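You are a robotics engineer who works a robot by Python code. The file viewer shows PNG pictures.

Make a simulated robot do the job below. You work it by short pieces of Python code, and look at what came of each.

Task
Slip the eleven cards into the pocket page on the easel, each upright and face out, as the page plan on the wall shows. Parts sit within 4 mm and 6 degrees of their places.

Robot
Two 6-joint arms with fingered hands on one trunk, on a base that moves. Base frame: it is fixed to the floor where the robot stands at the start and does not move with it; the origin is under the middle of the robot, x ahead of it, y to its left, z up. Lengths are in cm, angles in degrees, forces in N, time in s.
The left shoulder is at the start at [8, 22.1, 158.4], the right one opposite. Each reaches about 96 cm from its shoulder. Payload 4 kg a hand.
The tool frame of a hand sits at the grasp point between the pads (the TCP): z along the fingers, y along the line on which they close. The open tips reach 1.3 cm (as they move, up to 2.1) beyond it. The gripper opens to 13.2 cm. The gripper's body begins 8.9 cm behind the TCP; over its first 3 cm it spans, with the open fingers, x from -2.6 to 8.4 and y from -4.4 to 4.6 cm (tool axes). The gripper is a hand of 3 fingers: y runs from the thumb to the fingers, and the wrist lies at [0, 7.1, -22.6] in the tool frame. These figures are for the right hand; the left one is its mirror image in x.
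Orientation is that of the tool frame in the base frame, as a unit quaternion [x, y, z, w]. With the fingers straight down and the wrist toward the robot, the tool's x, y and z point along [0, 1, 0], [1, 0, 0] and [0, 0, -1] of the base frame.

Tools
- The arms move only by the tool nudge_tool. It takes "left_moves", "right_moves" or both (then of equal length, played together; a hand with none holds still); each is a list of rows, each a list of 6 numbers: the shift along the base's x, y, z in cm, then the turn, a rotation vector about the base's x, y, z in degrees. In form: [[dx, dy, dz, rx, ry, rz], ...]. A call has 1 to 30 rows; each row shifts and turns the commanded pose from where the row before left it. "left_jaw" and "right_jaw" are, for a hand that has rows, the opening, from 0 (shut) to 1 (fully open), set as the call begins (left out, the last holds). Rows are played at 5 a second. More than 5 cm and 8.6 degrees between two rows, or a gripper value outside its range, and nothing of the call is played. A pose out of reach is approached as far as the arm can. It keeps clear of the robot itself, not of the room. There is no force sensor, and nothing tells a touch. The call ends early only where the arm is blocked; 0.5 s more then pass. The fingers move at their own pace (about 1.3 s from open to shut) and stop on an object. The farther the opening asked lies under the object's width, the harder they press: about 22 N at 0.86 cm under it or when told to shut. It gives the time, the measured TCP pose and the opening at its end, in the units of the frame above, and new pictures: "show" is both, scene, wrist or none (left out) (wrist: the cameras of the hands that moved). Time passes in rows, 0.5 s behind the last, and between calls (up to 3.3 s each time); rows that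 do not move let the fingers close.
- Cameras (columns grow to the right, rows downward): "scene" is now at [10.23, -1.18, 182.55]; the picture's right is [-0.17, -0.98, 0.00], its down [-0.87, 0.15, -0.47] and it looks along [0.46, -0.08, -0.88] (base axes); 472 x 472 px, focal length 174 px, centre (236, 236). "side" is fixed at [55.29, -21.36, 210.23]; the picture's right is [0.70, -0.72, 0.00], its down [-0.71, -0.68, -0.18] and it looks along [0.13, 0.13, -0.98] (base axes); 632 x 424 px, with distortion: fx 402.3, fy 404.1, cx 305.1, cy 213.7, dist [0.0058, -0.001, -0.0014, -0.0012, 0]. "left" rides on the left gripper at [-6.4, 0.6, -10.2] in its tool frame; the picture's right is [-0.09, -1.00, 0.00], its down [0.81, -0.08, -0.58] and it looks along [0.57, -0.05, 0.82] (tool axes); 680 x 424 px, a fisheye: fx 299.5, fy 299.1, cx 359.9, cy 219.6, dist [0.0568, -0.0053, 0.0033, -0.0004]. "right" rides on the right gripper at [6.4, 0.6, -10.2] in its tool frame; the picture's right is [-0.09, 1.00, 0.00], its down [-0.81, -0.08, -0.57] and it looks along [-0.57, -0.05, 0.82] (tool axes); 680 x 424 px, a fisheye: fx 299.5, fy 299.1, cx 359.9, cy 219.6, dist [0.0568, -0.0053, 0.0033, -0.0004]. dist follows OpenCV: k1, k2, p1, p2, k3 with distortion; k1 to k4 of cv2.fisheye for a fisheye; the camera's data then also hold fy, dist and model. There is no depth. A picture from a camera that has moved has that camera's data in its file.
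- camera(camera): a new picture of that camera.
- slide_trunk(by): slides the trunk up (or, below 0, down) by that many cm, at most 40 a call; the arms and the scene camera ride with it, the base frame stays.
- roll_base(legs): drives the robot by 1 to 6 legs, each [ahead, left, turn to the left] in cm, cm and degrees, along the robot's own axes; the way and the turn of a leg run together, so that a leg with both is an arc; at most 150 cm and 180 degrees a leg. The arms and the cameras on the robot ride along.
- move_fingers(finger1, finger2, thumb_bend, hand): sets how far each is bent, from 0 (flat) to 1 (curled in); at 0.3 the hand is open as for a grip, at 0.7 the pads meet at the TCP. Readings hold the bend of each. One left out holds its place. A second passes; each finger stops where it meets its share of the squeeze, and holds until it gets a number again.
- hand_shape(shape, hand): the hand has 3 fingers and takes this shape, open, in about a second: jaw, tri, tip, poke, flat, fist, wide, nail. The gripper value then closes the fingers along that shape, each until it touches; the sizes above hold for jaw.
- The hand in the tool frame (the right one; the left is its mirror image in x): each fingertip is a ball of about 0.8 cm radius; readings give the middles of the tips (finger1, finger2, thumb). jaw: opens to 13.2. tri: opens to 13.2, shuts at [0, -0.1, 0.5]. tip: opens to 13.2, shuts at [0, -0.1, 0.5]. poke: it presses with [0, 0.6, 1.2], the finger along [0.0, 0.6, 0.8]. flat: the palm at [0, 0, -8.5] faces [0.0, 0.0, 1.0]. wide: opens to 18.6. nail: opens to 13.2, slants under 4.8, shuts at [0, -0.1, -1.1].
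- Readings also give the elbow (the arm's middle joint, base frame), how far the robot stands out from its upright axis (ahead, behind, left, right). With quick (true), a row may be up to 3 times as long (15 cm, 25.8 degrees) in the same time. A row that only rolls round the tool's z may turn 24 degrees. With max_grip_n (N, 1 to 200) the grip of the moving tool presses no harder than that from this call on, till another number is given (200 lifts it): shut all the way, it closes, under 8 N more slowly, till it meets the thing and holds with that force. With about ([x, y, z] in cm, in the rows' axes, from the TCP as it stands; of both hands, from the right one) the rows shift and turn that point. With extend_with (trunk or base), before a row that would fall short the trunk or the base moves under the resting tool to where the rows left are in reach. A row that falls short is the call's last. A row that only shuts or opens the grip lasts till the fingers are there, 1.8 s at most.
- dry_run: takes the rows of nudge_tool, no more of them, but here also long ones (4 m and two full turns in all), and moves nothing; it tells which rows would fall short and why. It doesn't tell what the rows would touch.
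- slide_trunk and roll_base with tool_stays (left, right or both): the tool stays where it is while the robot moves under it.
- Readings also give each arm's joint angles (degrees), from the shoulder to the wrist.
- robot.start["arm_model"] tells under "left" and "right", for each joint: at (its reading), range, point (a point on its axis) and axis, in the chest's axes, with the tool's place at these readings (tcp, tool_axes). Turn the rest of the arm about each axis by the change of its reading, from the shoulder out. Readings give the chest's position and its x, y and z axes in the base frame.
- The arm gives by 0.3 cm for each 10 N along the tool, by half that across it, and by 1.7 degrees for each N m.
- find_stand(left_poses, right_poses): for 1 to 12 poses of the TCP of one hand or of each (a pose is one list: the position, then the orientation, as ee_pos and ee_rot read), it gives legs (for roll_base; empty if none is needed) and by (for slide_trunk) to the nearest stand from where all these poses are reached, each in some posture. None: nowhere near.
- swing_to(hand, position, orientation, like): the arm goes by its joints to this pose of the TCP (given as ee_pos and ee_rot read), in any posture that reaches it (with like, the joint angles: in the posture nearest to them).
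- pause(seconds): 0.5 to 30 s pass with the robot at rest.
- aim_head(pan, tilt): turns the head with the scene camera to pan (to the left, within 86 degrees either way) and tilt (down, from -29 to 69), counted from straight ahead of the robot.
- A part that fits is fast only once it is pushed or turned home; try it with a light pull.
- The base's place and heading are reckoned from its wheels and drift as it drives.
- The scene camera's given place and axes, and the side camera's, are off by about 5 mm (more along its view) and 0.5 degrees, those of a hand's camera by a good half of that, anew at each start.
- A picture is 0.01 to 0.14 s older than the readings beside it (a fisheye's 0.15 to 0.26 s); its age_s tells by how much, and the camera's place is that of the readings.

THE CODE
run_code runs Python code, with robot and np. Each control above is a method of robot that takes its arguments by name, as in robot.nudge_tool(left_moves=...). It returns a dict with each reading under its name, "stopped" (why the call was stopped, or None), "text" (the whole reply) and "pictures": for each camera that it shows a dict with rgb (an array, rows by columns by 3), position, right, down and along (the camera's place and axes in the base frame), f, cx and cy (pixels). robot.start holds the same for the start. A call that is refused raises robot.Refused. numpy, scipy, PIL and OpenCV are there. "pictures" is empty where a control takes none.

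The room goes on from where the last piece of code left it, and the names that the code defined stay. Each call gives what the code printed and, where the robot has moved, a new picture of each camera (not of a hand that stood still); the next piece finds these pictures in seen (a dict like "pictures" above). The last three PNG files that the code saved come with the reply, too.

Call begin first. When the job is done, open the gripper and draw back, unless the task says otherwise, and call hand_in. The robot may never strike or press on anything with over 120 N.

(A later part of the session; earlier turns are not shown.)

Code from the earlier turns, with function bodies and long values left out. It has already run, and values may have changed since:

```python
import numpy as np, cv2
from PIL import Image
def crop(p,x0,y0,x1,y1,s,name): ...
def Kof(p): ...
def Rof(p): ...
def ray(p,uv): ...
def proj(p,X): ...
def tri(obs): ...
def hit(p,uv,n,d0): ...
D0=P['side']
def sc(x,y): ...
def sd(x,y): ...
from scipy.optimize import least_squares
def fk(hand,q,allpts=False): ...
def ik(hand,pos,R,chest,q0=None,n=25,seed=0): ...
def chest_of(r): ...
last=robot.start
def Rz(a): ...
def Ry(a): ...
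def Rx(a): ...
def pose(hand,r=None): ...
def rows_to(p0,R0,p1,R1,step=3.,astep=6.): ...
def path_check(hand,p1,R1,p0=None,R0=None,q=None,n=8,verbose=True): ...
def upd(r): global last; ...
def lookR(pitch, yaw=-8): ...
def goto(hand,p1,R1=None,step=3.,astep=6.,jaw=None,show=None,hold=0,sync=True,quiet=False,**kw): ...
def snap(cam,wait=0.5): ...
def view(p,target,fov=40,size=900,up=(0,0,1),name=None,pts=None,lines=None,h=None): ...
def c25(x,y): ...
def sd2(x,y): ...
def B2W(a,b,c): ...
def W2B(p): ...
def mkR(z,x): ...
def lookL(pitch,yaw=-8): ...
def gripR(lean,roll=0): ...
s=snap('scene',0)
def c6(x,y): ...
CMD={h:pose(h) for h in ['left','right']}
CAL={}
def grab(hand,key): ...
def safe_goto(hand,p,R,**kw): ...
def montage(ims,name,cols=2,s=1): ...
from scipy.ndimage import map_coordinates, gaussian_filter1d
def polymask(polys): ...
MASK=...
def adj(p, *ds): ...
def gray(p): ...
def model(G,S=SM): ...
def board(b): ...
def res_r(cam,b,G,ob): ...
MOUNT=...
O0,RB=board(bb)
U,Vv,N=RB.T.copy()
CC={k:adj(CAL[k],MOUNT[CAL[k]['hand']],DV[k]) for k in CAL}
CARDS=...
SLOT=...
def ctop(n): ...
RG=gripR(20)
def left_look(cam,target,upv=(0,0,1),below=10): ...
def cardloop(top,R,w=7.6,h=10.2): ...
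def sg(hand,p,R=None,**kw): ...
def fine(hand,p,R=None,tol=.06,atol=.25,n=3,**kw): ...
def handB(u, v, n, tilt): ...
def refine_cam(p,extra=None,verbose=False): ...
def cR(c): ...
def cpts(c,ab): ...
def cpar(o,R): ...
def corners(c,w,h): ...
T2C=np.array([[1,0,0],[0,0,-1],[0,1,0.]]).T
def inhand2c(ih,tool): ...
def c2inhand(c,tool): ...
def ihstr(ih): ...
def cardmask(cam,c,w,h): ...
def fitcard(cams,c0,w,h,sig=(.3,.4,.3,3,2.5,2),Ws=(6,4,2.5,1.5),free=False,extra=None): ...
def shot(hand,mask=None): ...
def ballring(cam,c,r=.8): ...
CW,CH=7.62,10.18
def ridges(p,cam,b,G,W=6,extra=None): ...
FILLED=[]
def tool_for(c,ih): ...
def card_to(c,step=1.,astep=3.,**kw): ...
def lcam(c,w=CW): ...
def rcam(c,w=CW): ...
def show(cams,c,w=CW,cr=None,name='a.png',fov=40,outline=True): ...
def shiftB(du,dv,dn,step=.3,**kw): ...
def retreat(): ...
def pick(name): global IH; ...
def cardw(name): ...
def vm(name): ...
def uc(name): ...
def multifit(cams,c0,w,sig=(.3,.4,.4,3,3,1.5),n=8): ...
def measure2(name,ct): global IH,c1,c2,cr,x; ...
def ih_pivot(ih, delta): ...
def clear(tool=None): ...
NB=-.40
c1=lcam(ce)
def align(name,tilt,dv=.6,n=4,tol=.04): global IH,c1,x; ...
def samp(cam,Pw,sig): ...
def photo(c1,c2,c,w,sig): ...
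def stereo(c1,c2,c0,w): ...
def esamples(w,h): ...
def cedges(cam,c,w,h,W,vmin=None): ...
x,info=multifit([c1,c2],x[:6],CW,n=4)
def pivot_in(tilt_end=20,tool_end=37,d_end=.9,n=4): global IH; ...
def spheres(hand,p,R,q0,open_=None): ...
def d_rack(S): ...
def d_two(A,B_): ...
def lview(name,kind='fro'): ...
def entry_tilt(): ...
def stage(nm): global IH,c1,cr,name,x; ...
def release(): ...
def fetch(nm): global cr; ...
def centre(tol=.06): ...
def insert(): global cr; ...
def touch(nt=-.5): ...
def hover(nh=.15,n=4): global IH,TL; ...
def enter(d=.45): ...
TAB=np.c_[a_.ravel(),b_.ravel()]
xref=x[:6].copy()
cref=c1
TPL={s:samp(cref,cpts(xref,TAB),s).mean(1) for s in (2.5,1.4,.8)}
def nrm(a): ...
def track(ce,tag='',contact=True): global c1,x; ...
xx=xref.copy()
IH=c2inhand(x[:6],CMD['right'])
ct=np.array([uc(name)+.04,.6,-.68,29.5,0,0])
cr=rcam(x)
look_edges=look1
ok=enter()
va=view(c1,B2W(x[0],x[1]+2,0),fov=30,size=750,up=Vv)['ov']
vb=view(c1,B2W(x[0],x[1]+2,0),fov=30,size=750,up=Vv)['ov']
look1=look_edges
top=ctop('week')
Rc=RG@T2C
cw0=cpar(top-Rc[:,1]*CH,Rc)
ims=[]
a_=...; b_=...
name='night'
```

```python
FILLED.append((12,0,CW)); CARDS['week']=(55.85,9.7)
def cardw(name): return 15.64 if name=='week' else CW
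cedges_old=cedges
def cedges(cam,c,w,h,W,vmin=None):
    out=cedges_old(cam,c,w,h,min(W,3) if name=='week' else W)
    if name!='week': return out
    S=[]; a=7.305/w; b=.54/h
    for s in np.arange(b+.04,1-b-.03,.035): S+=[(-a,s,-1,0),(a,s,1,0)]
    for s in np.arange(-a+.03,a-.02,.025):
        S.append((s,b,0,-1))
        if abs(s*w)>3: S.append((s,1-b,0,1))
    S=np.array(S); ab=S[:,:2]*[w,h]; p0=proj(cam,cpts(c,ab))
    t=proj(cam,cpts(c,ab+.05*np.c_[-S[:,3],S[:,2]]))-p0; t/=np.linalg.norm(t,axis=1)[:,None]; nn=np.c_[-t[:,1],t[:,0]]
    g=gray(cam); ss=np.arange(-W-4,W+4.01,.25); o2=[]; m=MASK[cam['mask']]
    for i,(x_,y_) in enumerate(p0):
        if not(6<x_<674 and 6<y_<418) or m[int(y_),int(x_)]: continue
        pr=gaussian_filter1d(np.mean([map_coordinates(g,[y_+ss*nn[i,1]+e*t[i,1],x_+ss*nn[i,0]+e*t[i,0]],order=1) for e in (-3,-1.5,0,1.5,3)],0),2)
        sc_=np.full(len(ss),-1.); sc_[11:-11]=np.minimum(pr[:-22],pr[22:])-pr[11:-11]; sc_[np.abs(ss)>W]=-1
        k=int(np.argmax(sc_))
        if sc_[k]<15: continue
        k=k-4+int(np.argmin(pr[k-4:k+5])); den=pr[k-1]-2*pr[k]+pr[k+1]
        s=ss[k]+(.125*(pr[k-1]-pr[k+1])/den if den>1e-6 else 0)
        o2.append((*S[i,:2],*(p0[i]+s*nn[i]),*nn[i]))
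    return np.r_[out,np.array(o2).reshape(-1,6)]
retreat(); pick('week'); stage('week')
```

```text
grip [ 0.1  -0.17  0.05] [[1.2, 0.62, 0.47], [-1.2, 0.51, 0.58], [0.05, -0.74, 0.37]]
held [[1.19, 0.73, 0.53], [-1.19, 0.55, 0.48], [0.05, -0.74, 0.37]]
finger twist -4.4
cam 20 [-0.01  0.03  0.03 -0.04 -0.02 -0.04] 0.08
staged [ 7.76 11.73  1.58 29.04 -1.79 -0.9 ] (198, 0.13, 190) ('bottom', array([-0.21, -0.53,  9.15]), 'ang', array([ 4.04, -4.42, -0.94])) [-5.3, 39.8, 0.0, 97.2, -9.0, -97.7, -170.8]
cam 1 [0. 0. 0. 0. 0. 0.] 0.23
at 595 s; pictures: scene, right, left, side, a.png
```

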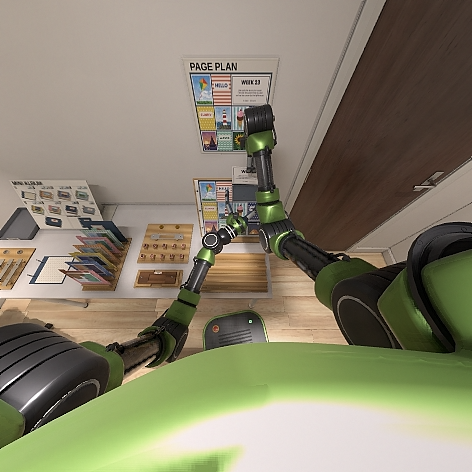

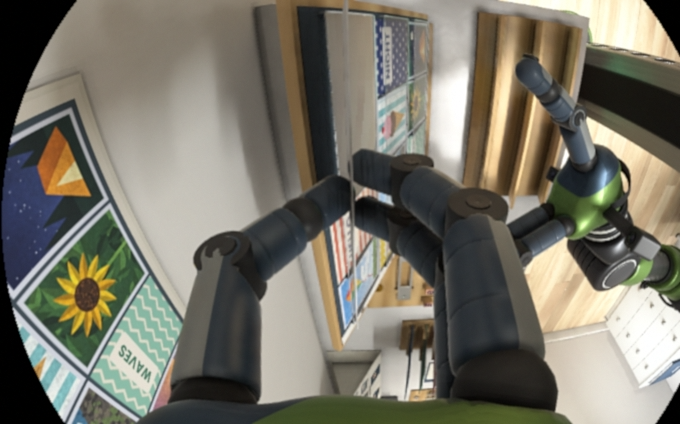

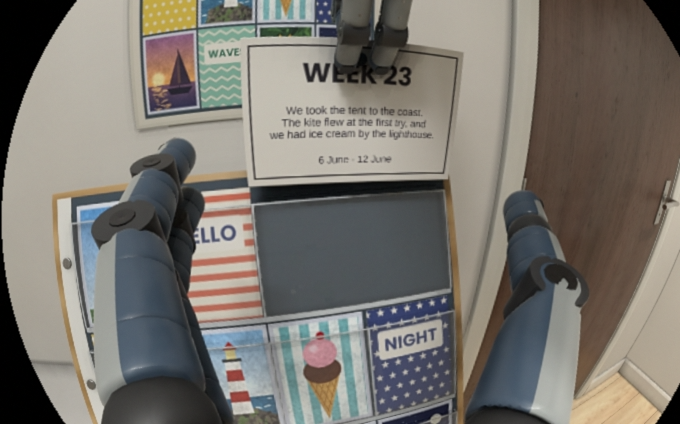

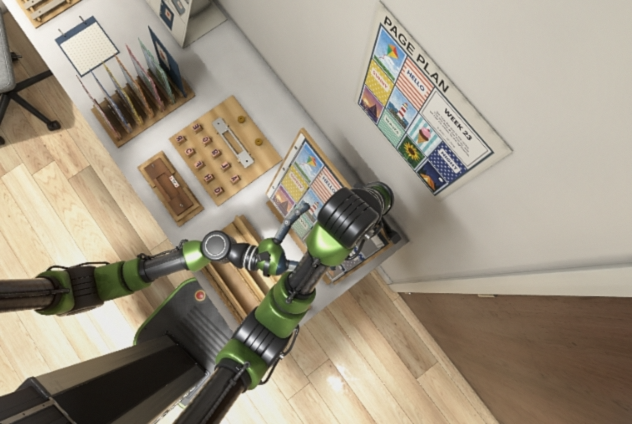

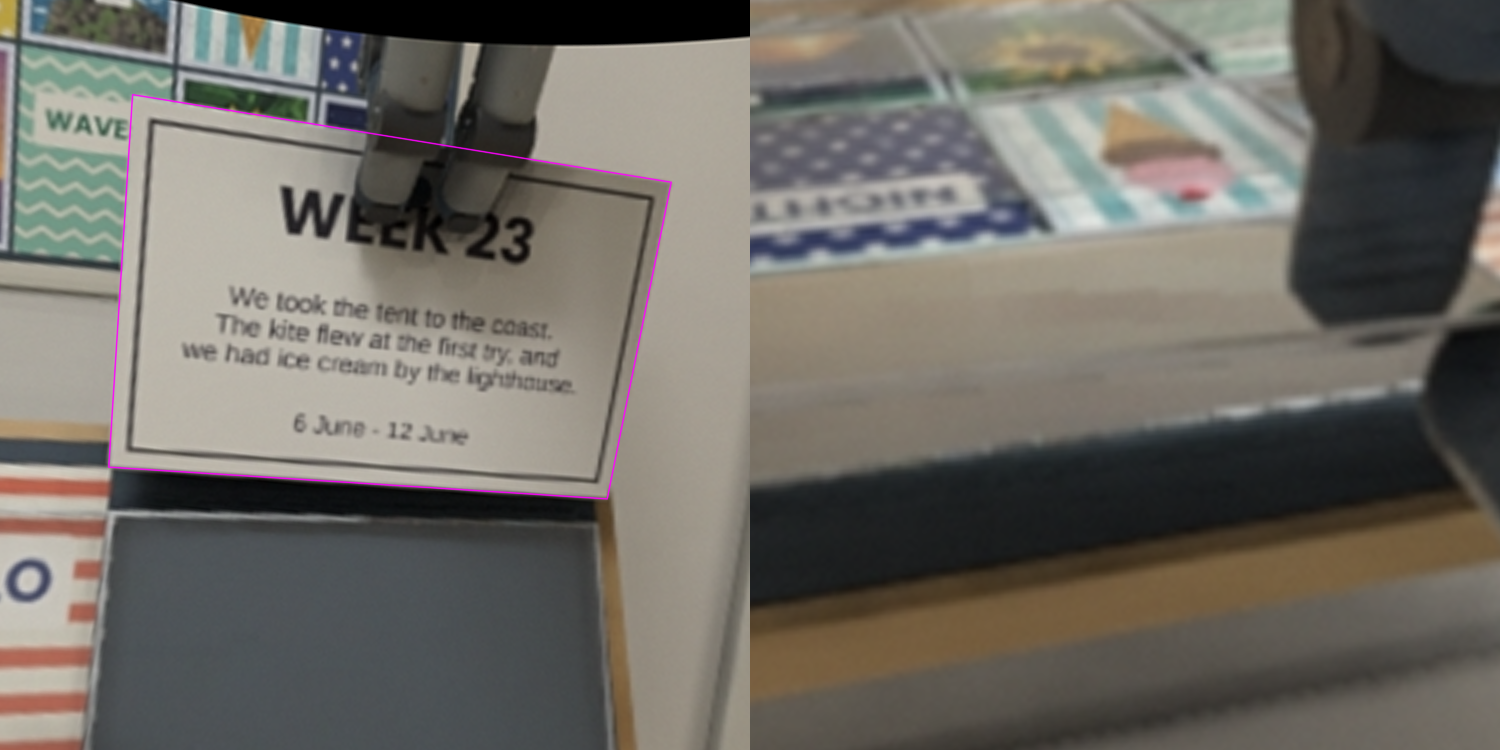

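```python
q=last['right_joint angles']
for c in ([8.01,11.6,.15,20,0,0],[8.01,11.6,.15,14,0,0],[8.01,11.6,.15,10,0,0],[8.01,11.6,.15,14,-1,0],[8.01,9.2,-.45,7,0,0],[8.01,7.8,-.45,4,0,0]):
    p,R=tool_for(np.array(c,float),IH); print(c,ik('right',p,R,chest_of(last),q0=q), 'short' if 'fall short' in robot.dry_run(right_moves=rows_to(*CMD['right'],p,R))['text'] else 'ok')
print(fitcard([c1],x[:6],15.64,CH,sig=(.3,.3,.3,2,2,2),Ws=(2,1.5),free=True))
```

```text
[8.01, 11.6, 0.15, 20, 0, 0] [array([  -3.61,   48.18,   79.97,   -5.69,  -97.65, -172.48])] ok
[8.01, 11.6, 0.15, 14, 0, 0] [array([  -2.84,   53.19,   69.88,   -4.03,  -98.4 , -172.32])] ok
[8.01, 11.6, 0.15, 10, 0, 0] [array([  -2.36,   56.86,   62.09,   -2.98,  -98.18, -172.22])] ok
[8.01, 11.6, 0.15, 14, -1, 0] [array([  -2.92,   53.22,   69.81,   -4.65,  -98.47, -171.52])] ok
[8.01, 9.2, -0.45, 7, 0, 0] [array([  -2.12,   57.3 ,   56.5 ,   -2.24,  -95.96, -172.03])] ok
[8.01, 7.8, -0.45, 4, 0, 0] [array([  -1.91,   58.69,   50.99,   -1.54,  -94.77, -171.94])] ok
(array([ 7.77, 11.73,  1.6 , 28.79, -1.6 , -0.93, 15.68, 10.16]), (198, 0.11, 195))
at 595 s; pictures: scene, side
```

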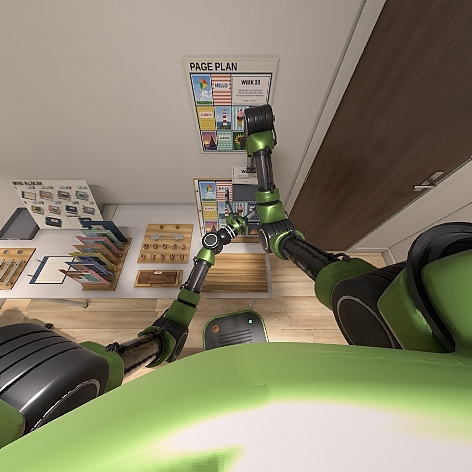

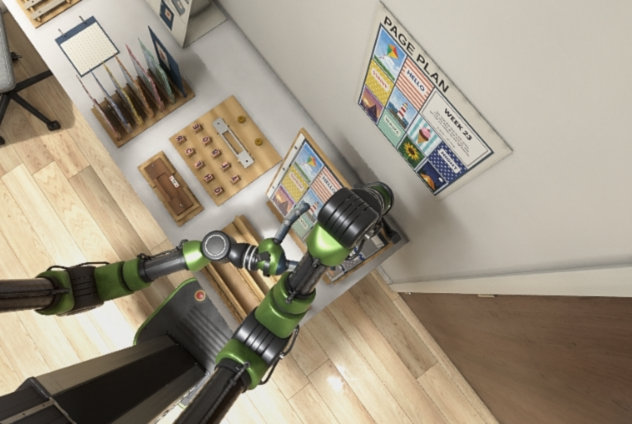

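```python
def cardw(name): return 15.66 if name=='week' else CW
TL=13
for i,nh in enumerate((.5,.1,.1)):
    ct=np.array([uc(name),vm(name)+.85,nh,TL,-.2,0]); card_to(ct,step=.4,astep=2)
    look1(ct,tag='hover'); IH=c2inhand(x[:6],CMD['right']); print(ihstr(IH)[3],last['right_joint angles'][-1])
    if i and abs(x[0]-uc(name))<.1 and abs(x[5])<.4 and abs(x[4])<.8: break
ct=np.array([uc(name),vm(name)+.65,-.58,TL,-.2,0]); card_to(ct,step=.2,astep=2)
ce=ct.copy(); ce[2]=NB; look1(ce,tag='touch'); print(W2B(corners(x,cardw(name),CH)[:2]))
cr=rcam(x)
a=view(c1,B2W(8,13,0),fov=55,size=1400,h=700,up=Vv,lines=[corners(x,cardw(name),CH)])['ov']
b=view(cr,B2W(11,11,0),fov=45,size=1400,h=400,up=N,pts=corners(x,cardw(name),CH)[:2])['ov']
montage([a,b],'a.png',cols=1)
```

```text
hover [ 7.93 11.61  0.37 13.22 -0.1  -0.18] (212, 0.14, 210) 26
[ 4.26 -4.32 -1.1 ] -172.0
hover [ 8.22 11.7  -0.02 13.97  1.78  1.55] (213, 0.12, 209) 25
[ 5.28 -2.36  0.52] -172.0
hover [ 8.15 11.66  0.08 13.04  0.08  0.55] (220, 0.13, 215) 27
[ 5.32 -2.09  1.07] -170.1
touch [ 7.78 11.46 -0.37 11.9  -0.63 -1.41] (225, 0.11, 217) 26
[[-0.04 11.66 -0.42]
 [15.61 11.25 -0.33]]
cam 7 [0. 0. 0. 0. 0. 0.] 0.53
at 603 s; pictures: scene, right, side, a.png
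```

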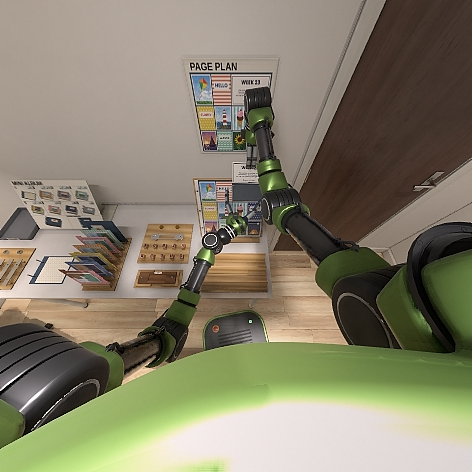

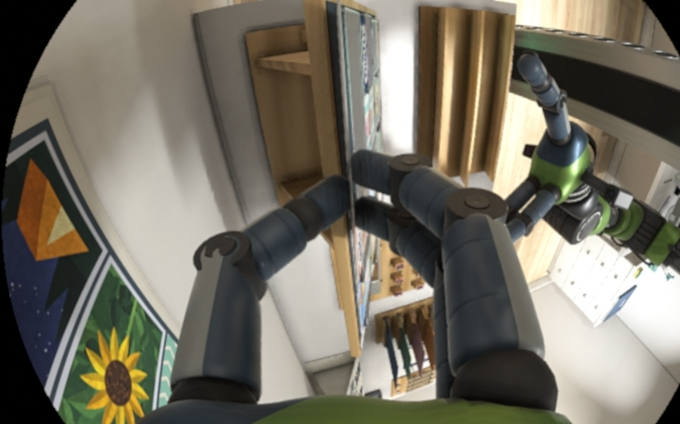

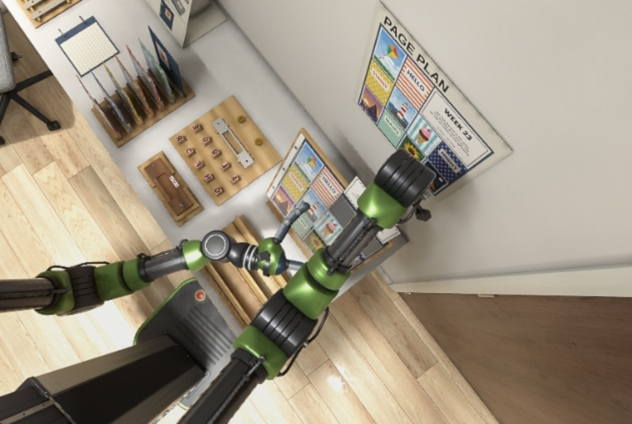

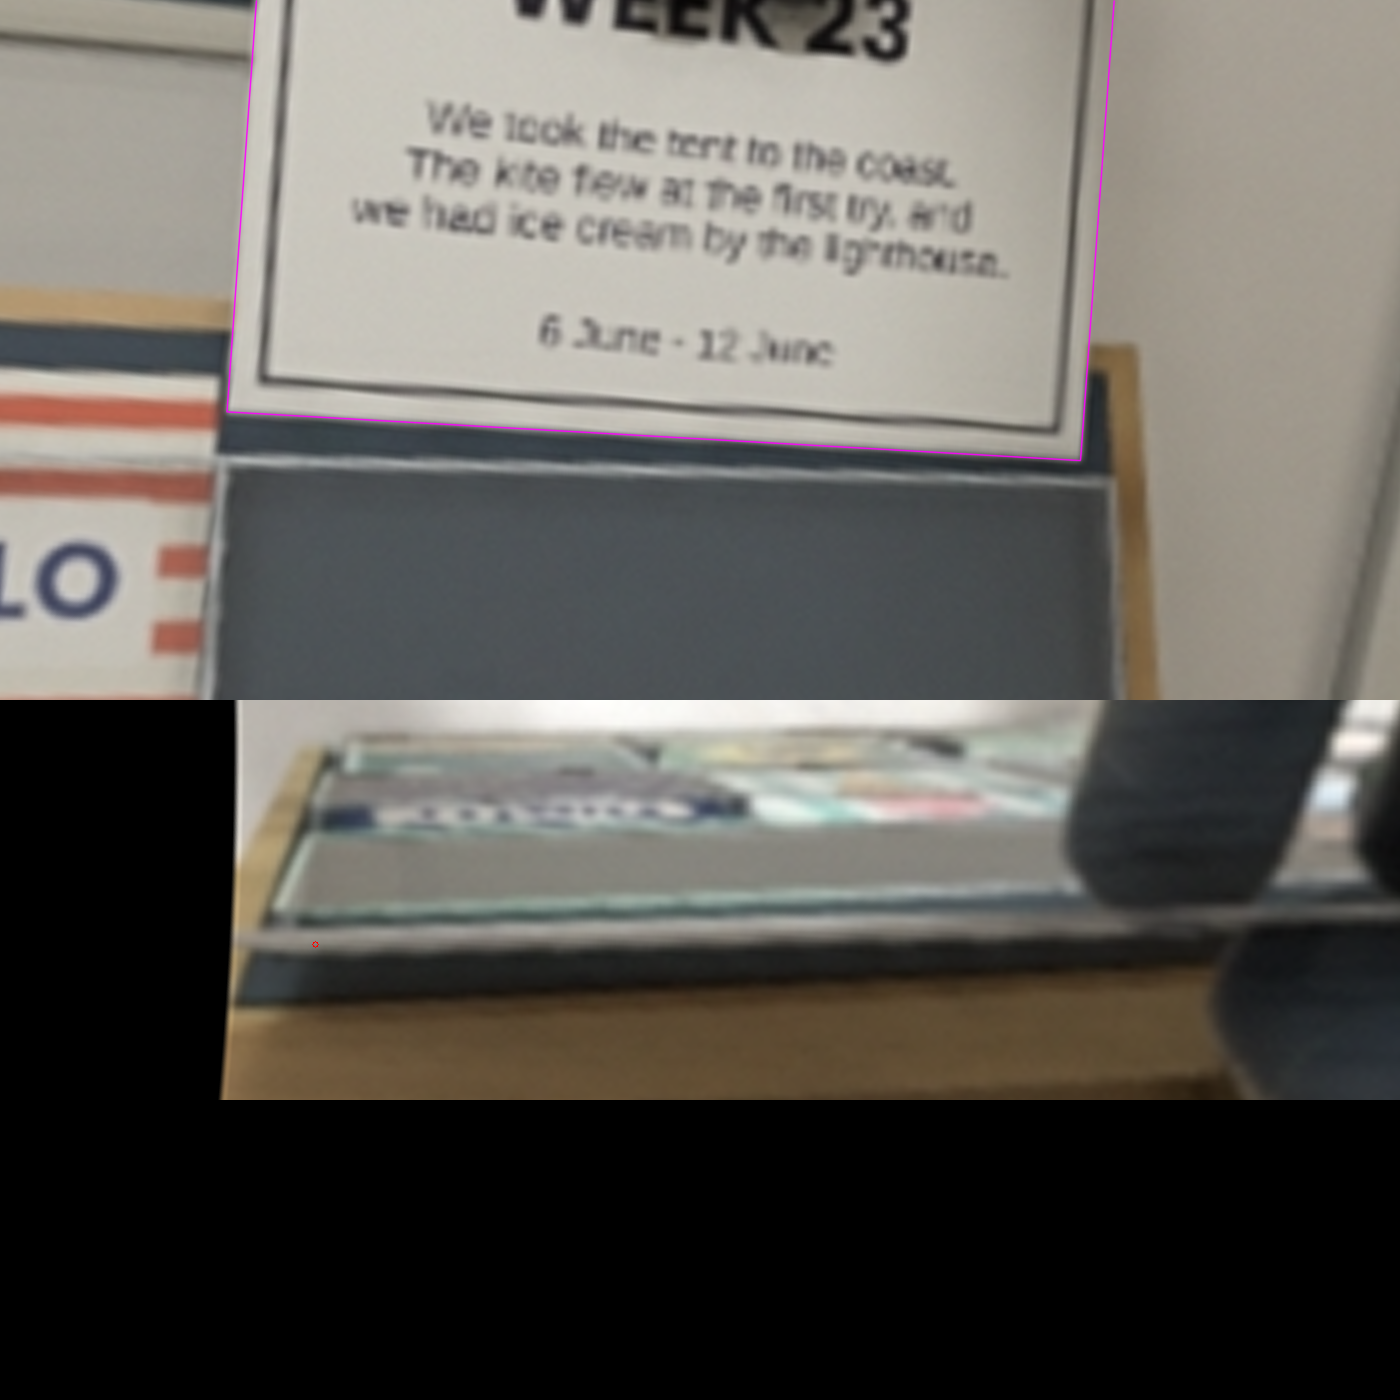

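```python
def square(n=6,gain=.75,dv=.6):
    global IH
    for i in range(n):
        if abs(x[0]-uc(name))<.07 and abs(x[5])<.55: return True
        cc=inhand2c(IH,CMD['right'])
        cc[0]+=gain*(uc(name)-x[0]); cc[5]-=gain*x[5]; cc[1]+=vm(name)+dv-x[1]
        ce=x[:6].copy(); ce[0]+=gain*(uc(name)-x[0]); ce[5]*=1-gain; ce[1]=vm(name)+dv
        card_to(cc,step=.1,astep=.4); look1(ce,tag='sq')
    return abs(x[0]-uc(name))<.07 and abs(x[5])<.55
ok=square(); print(ok,W2B(corners(x,cardw(name),CH)[:2]))
if ok: print(enter(.6),W2B(corners(x,cardw(name),CH)[:2]))
view(c1,B2W(8,12,0),fov=48,size=1400,h=600,up=Vv,name='a.png');
```

```text
sq [ 7.8  11.39 -0.36 11.33 -0.64 -1.66] (226, 0.12, 220) 27
sq [ 8.11 11.45 -0.31 11.33 -0.65  0.23] (215, 0.1, 213) 25
sq [ 8.02 11.38 -0.3  11.06 -0.56  0.5 ] (217, 0.1, 215) 27
True [[ 0.19 11.33 -0.39]
 [15.85 11.43 -0.21]]
in [ 8.03 10.1  -0.34 11.6  -0.49  1.  ] (212, 0.1, 211) 14
True [[ 0.21  9.98 -0.43]
 [15.86 10.22 -0.25]]
at 610 s; pictures: scene, right, side, a.png
```

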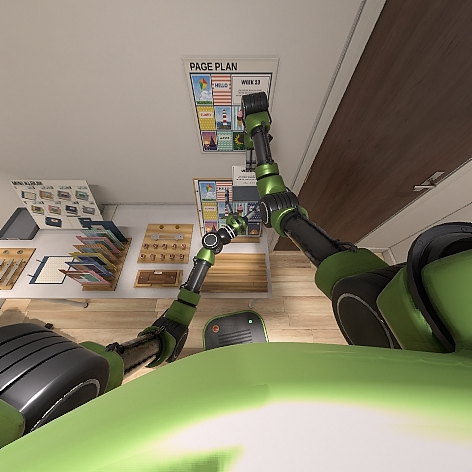

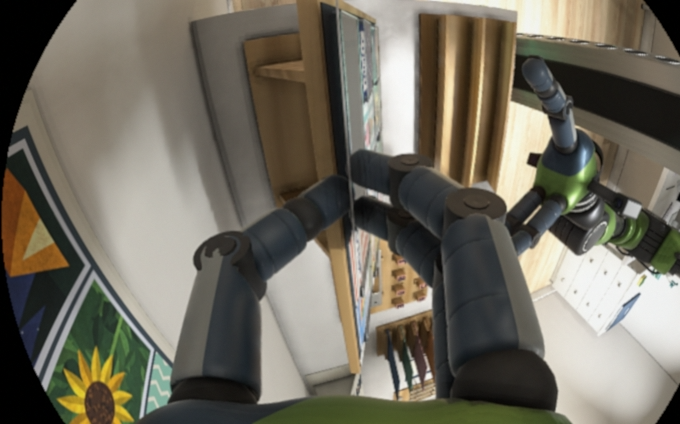

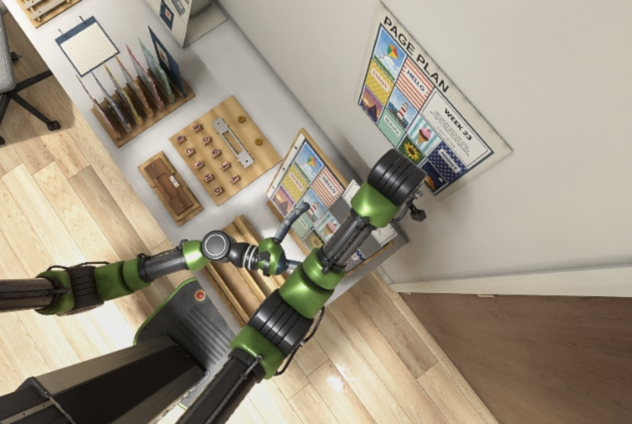

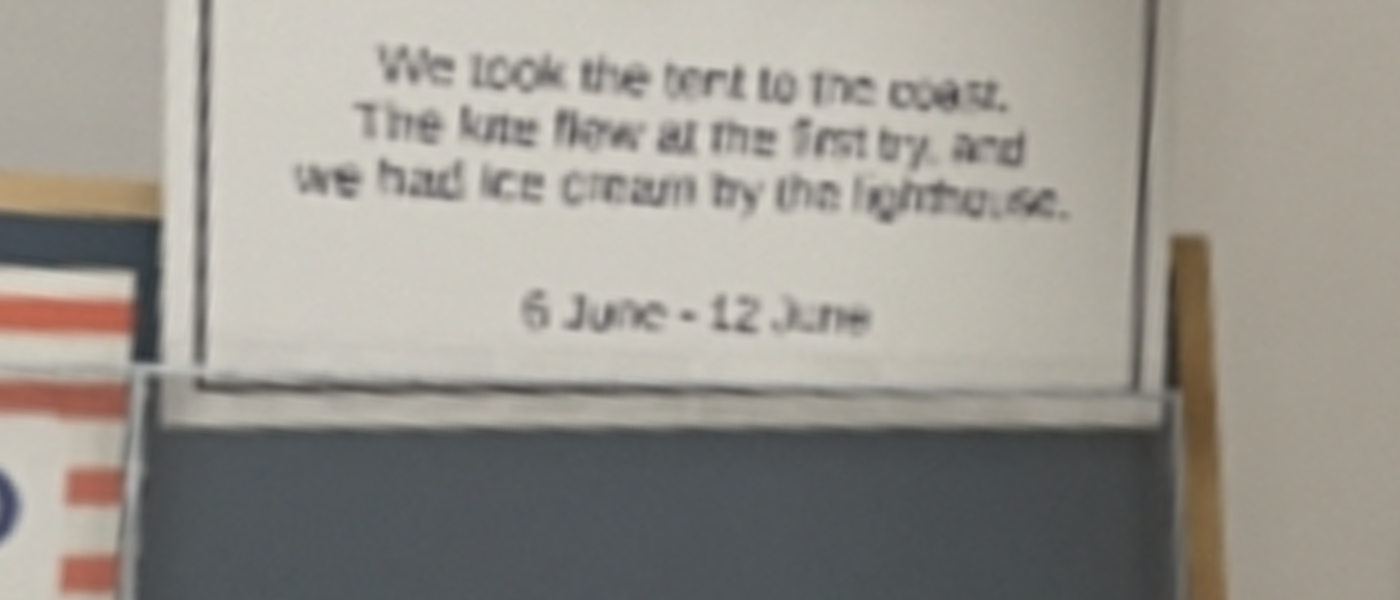

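```python
cc=inhand2c(IH,CMD['right']); off=cc-x[:6]; print(cc,off)
cc[5]-=.7; cc[1]=9.2+off[1]; cc[2]=-.52; cc[3]=7; card_to(cc,step=.25,astep=1.2)
ce=np.array([8.02,9.2,NB,6,0,0]); look1(ce,tag='deep1')
cc[5]-=.6*x[5]; cc[1]=7.6+off[1]; cc[2]=-.48; cc[3]=4; card_to(cc,step=.25,astep=1.)
ce=np.array([8.02,7.6,NB,3.5,0,0]); look1(ce,tag='deep2')
view(c1,B2W(8,12,0),fov=50,size=1200,h=800,up=Vv,name='a.png');
```

```text
[ 8.25 10.23 -0.58 13.   -0.2   2.14] [ 0.22  0.14 -0.24  1.4   0.29  1.13]
deep1 [ 8.1   9.48 -0.35  6.01 -0.2   0.44] (226, 0.09, 224) 16
deep2 [ 8.06  7.76 -0.3   2.44 -1.17 -0.03] (235, 0.13, 232) 15
at 614 s; pictures: scene, right, side, a.png
```

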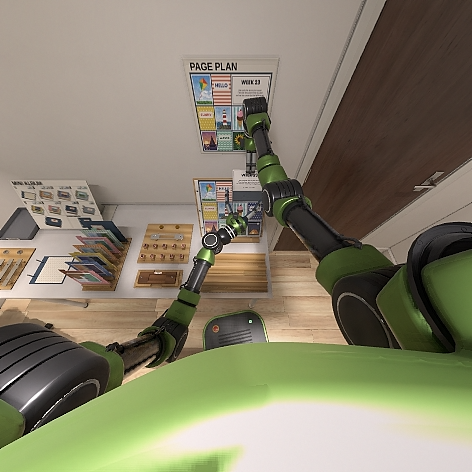

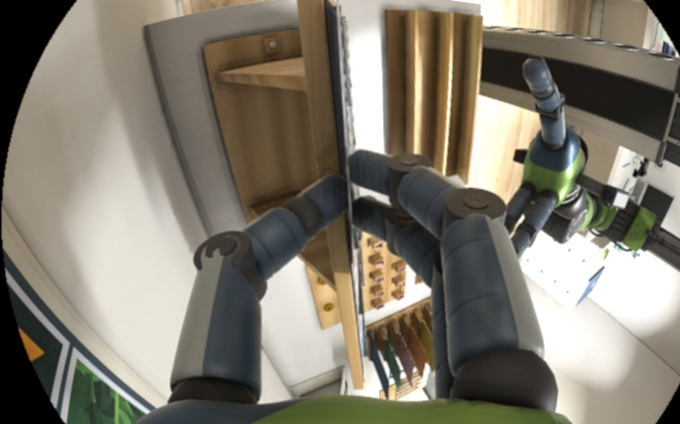

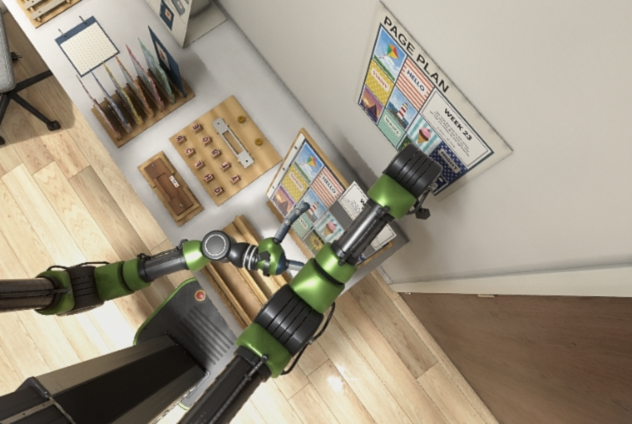

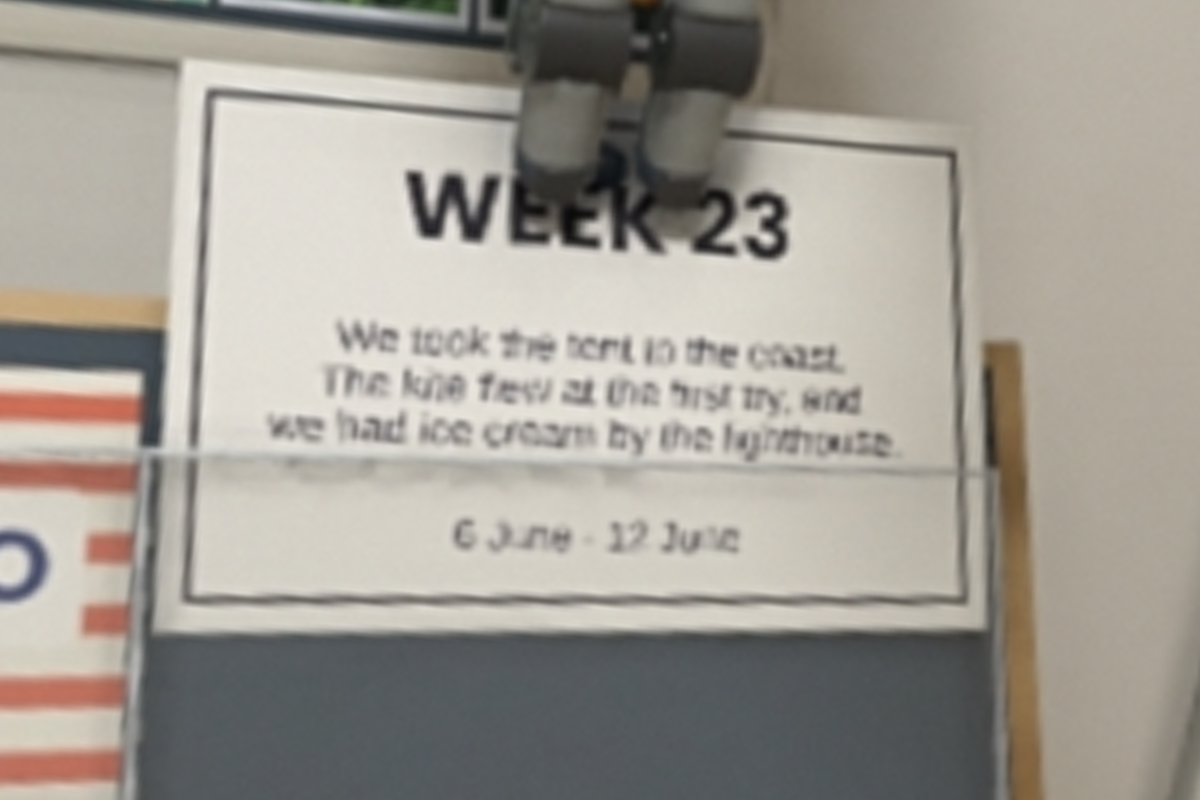

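```python
upd(robot.nudge_tool(right_moves=[[0]*6]*5,right_jaw=0.1))
p,R=CMD['right']; b=W2B(p)
sg('right',B2W(b[0],b[1]+2.5,b[2]+4),gripR(12)@Rz(4))
sg('right',B2W(16,17,10),gripR(0)@Rz(18))
sg('right',[58,-34,116],gripR(0)@Rz(30))
sg('left',*left_look(B2W(-1,0,31),B2W(0,-3.5,0),below=3))
pf=shot('left'); cf=adj(pf,MOUNT['left'])
def rect(cam,u0=-19.5,u1=18.5,v0=-21.5,v1=14.5,s=32,n=-.36):
    a_,b_=np.meshgrid(np.arange(u0,u1,1/s),np.arange(v1,v0,-1/s))
    uv=proj(cam,O0+np.c_[a_.ravel(),b_.ravel(),np.full(a_.size,n)]@RB.T).reshape(*a_.shape,2).astype(np.float32)
    return cv2.remap(cam['rgb'],uv[...,0],uv[...,1],cv2.INTER_CUBIC)
Image.fromarray(rect(cf)).save('a.png')
```

```text
at 622 s; pictures: scene, right, left, side, a.png
```

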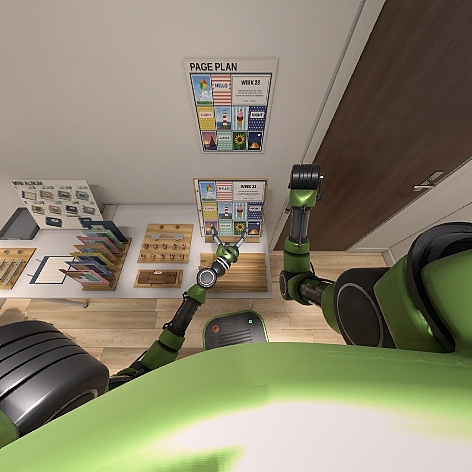

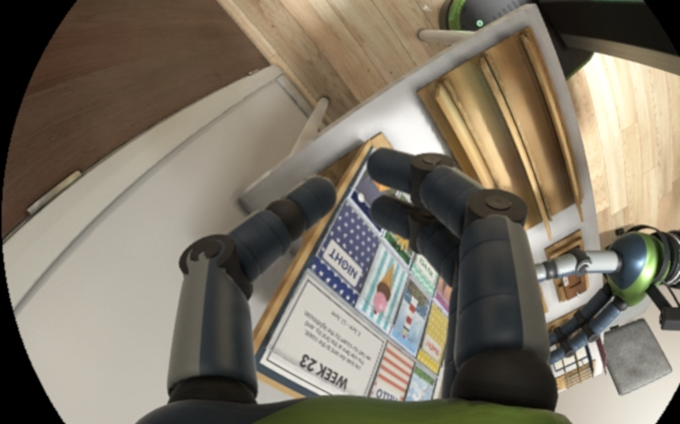

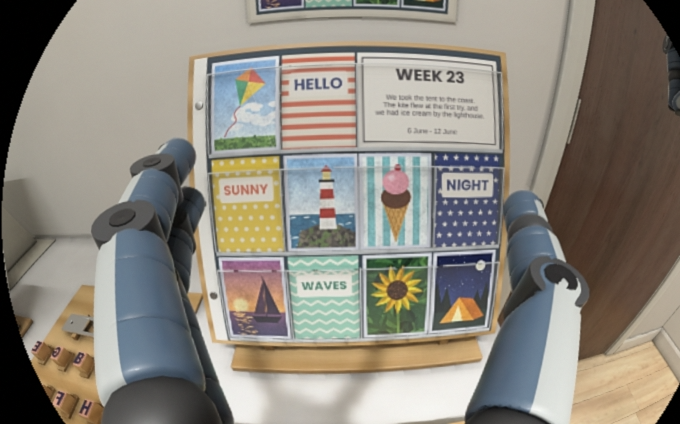

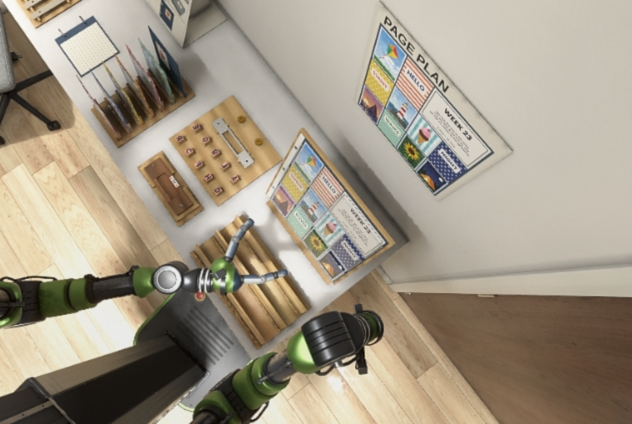

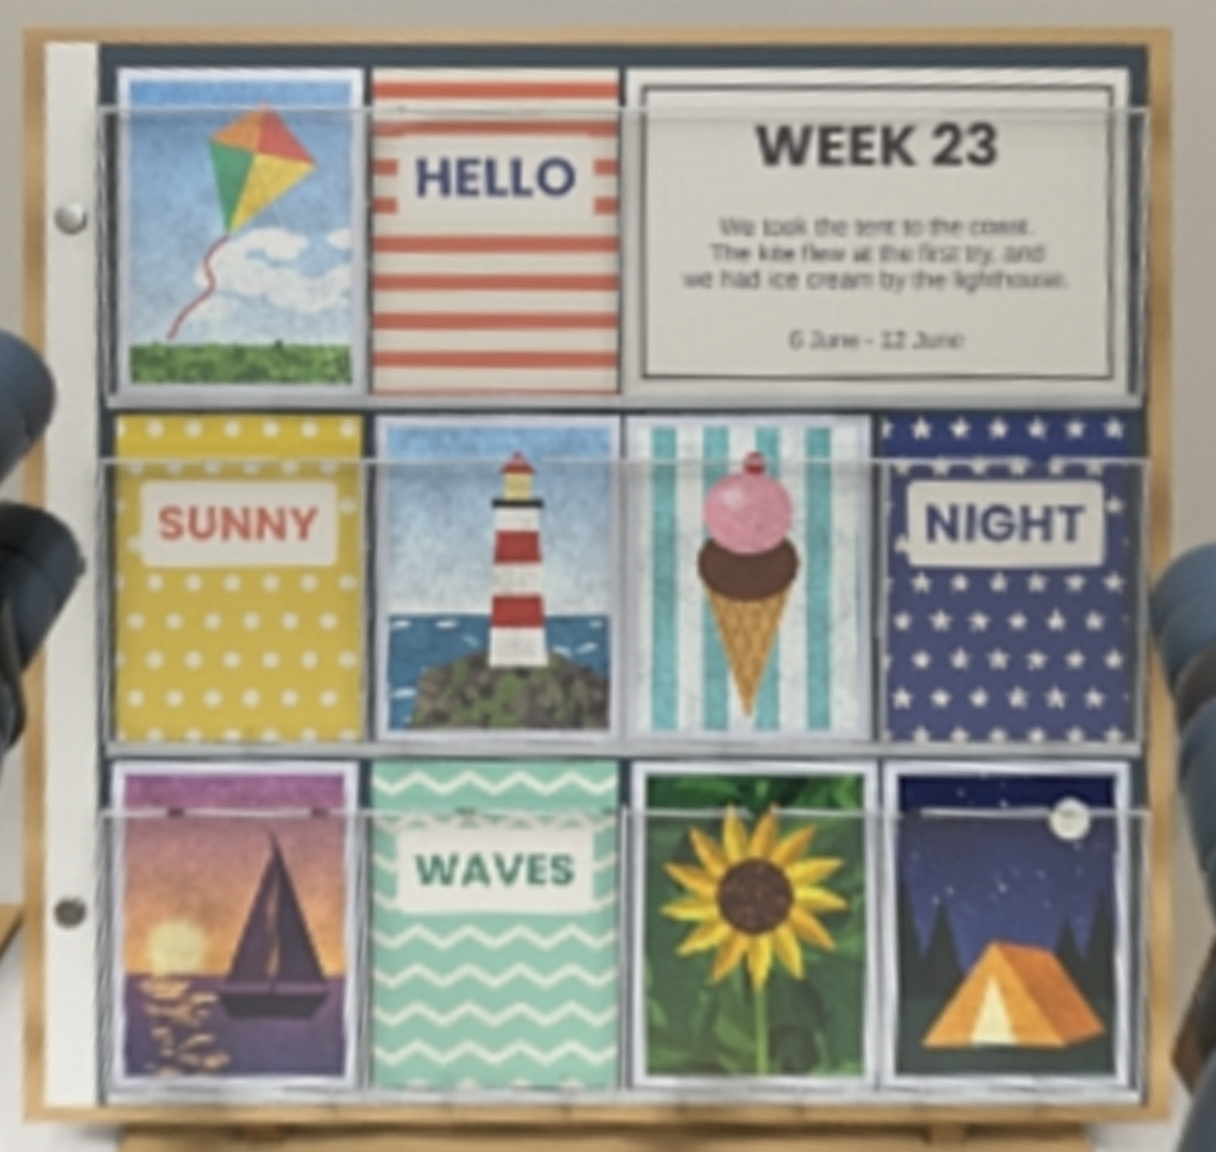

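```python
for nm in SLOT:
    name=nm; ce=np.array([uc(nm),vm(nm)-8.76,-.38,0,0,0])
    xx,info=fitcard([cf],ce,cardw(nm),CH,sig=(.2,.2,.03,.3,.3,1),Ws=(2.5,1.5))
    print(nm,'du,dv mm',((xx[:2]-ce[:2])*10).round(1),'turn',round(xx[5],1),info)
sg('left',[52,4,116],lookL(15,-15)); 
sg('right',[52,-37,114],gripR(0)@Rz(32),jaw=1.0,hold=6)
sg('left',[54,14,116],lookL(12,-15))
upd(robot.pause(seconds=2)); print(last['left_gripper_width'],last['right_gripper_width'])
s=robot.camera(camera='side')['pictures']['side']
montage([D0['rgb'],s['rgb']],'a.png')
```

```text
kite du,dv mm [0.5 1.1] turn 0.0 (151, 0.15, 137)
hello du,dv mm [-0.4 -2.6] turn 0.1 (84, 0.14, 79)
week du,dv mm [-1.5  1.2] turn -0.1 (244, 0.12, 226)
sunny du,dv mm [-0.1  0.9] turn 0.2 (86, 0.24, 54)
light du,dv mm [0.5 1.1] turn 0.0 (147, 0.19, 129)
ice du,dv mm [-1.   1.6] turn 0.1 (86, 0.11, 80)
night du,dv mm [0.7 0.6] turn -0.2 (67, 0.38, 47)
sail du,dv mm [-1.8  0.9] turn -0.1 (159, 0.14, 156)
waves du,dv mm [-0.2 -0.1] turn 0.1 (84, 0.35, 56)
sunfl du,dv mm [0.7 0.8] turn -0.0 (159, 0.17, 154)
tent du,dv mm [-0.7  0.9] turn -0.0 (158, 0.12, 158)
Traceback (most recent call last):
  File "code82", line 8, in <module>
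    sg('left',[54,14,116],lookL(12,-15))
    ~~^^^^^^^^^^^^^^^^^^^^^^^^^^^^^^^^^^
  File "code27", line 6, in sg
    if 'fall short' in t: raise RuntimeError(t)
                          ^^^^^^^^^^^^^^^^^^^^^
RuntimeError: left hand would fall short: row 4 (row 4: the arm would meet the robot's body; short by 0.4 cm and 0.0 degrees; the last pose is in reach with the trunk moved by -5.0 cm; with extend_with the robot looks for a place from which the rows are in reach)
left fingertips at the last pose, as now bent (base frame): [[56.8, 21.0, 117.0], [56.3, 21.1, 114.7], [52.6, 6.7, 115.9]]
at 626 s; pictures: scene, right, left, side
```

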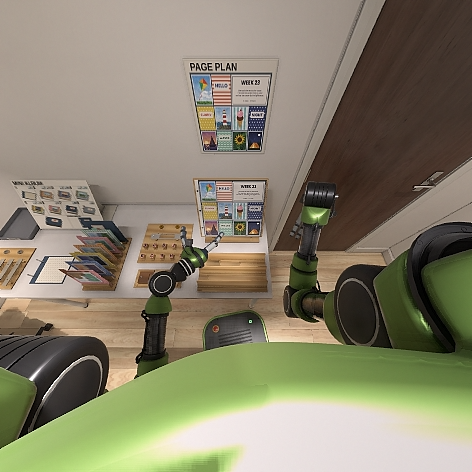

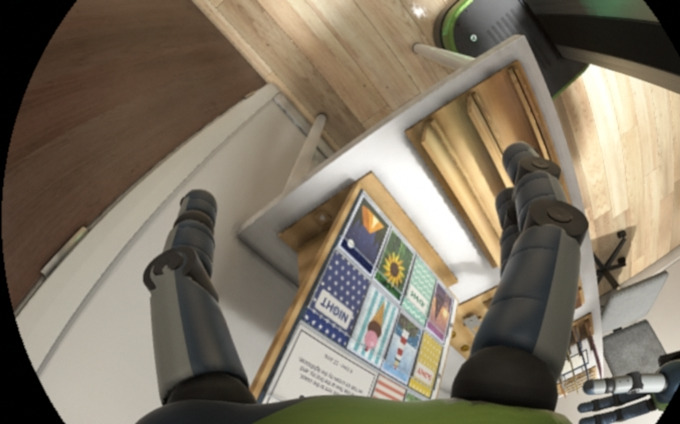

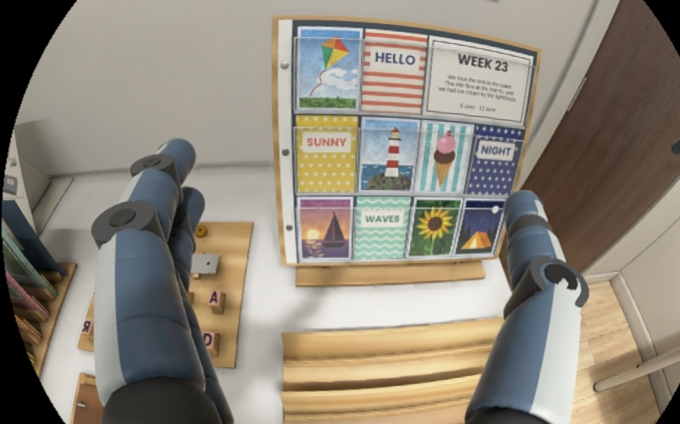

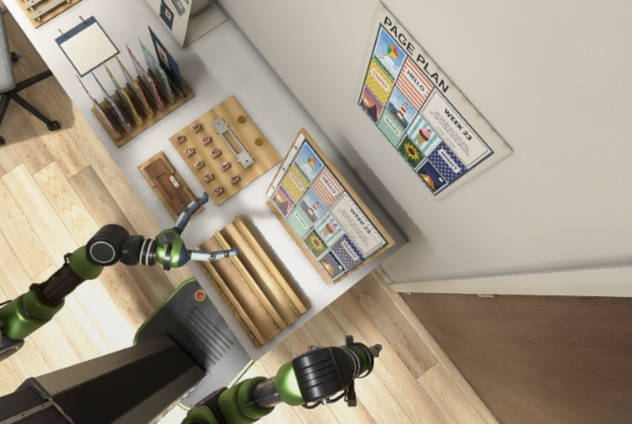

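```python
upd(robot.pause(seconds=3)); print(last['left_gripper_width'],last['right_gripper_width'],last['left_ee_pos'],last['right_ee_pos'])
s=robot.camera(camera='side')['pictures']['side']
montage([D0['rgb'][:380,20:440],s['rgb'][:380,20:440]],'a.png',s=1.8)
```

```text
13.17 13.2 [51.92, 3.93, 115.83] [52.03, -36.95, 113.99]
at 629 s; pictures: scene, side, a.png
```

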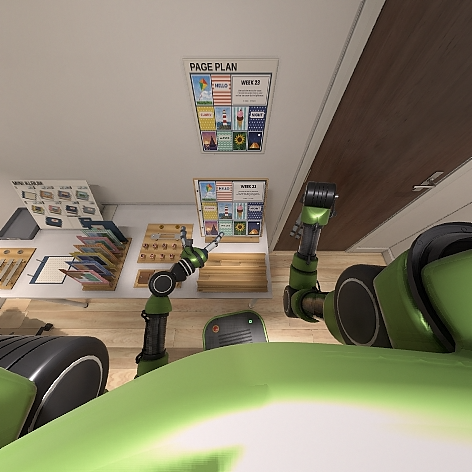

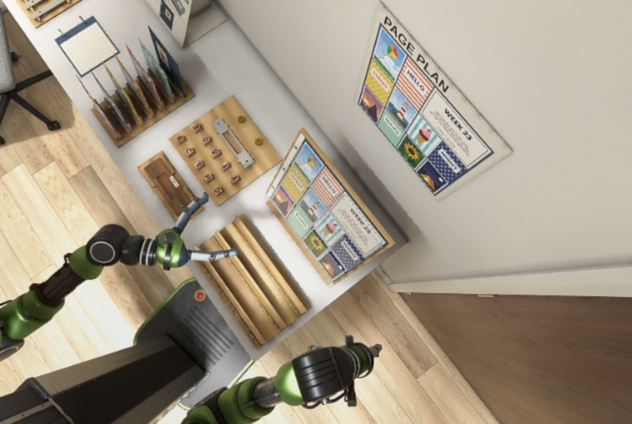

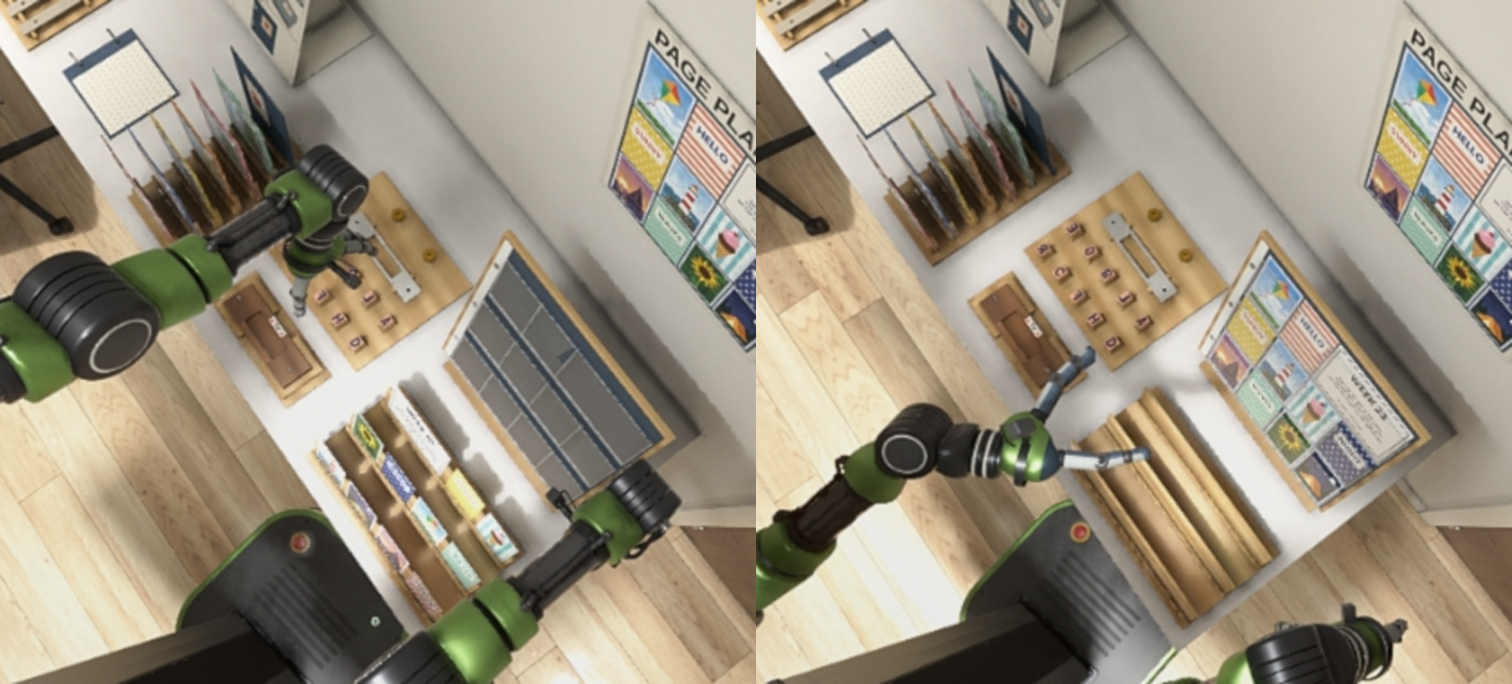

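Request:
hand_in()

```text
Handed in.
```

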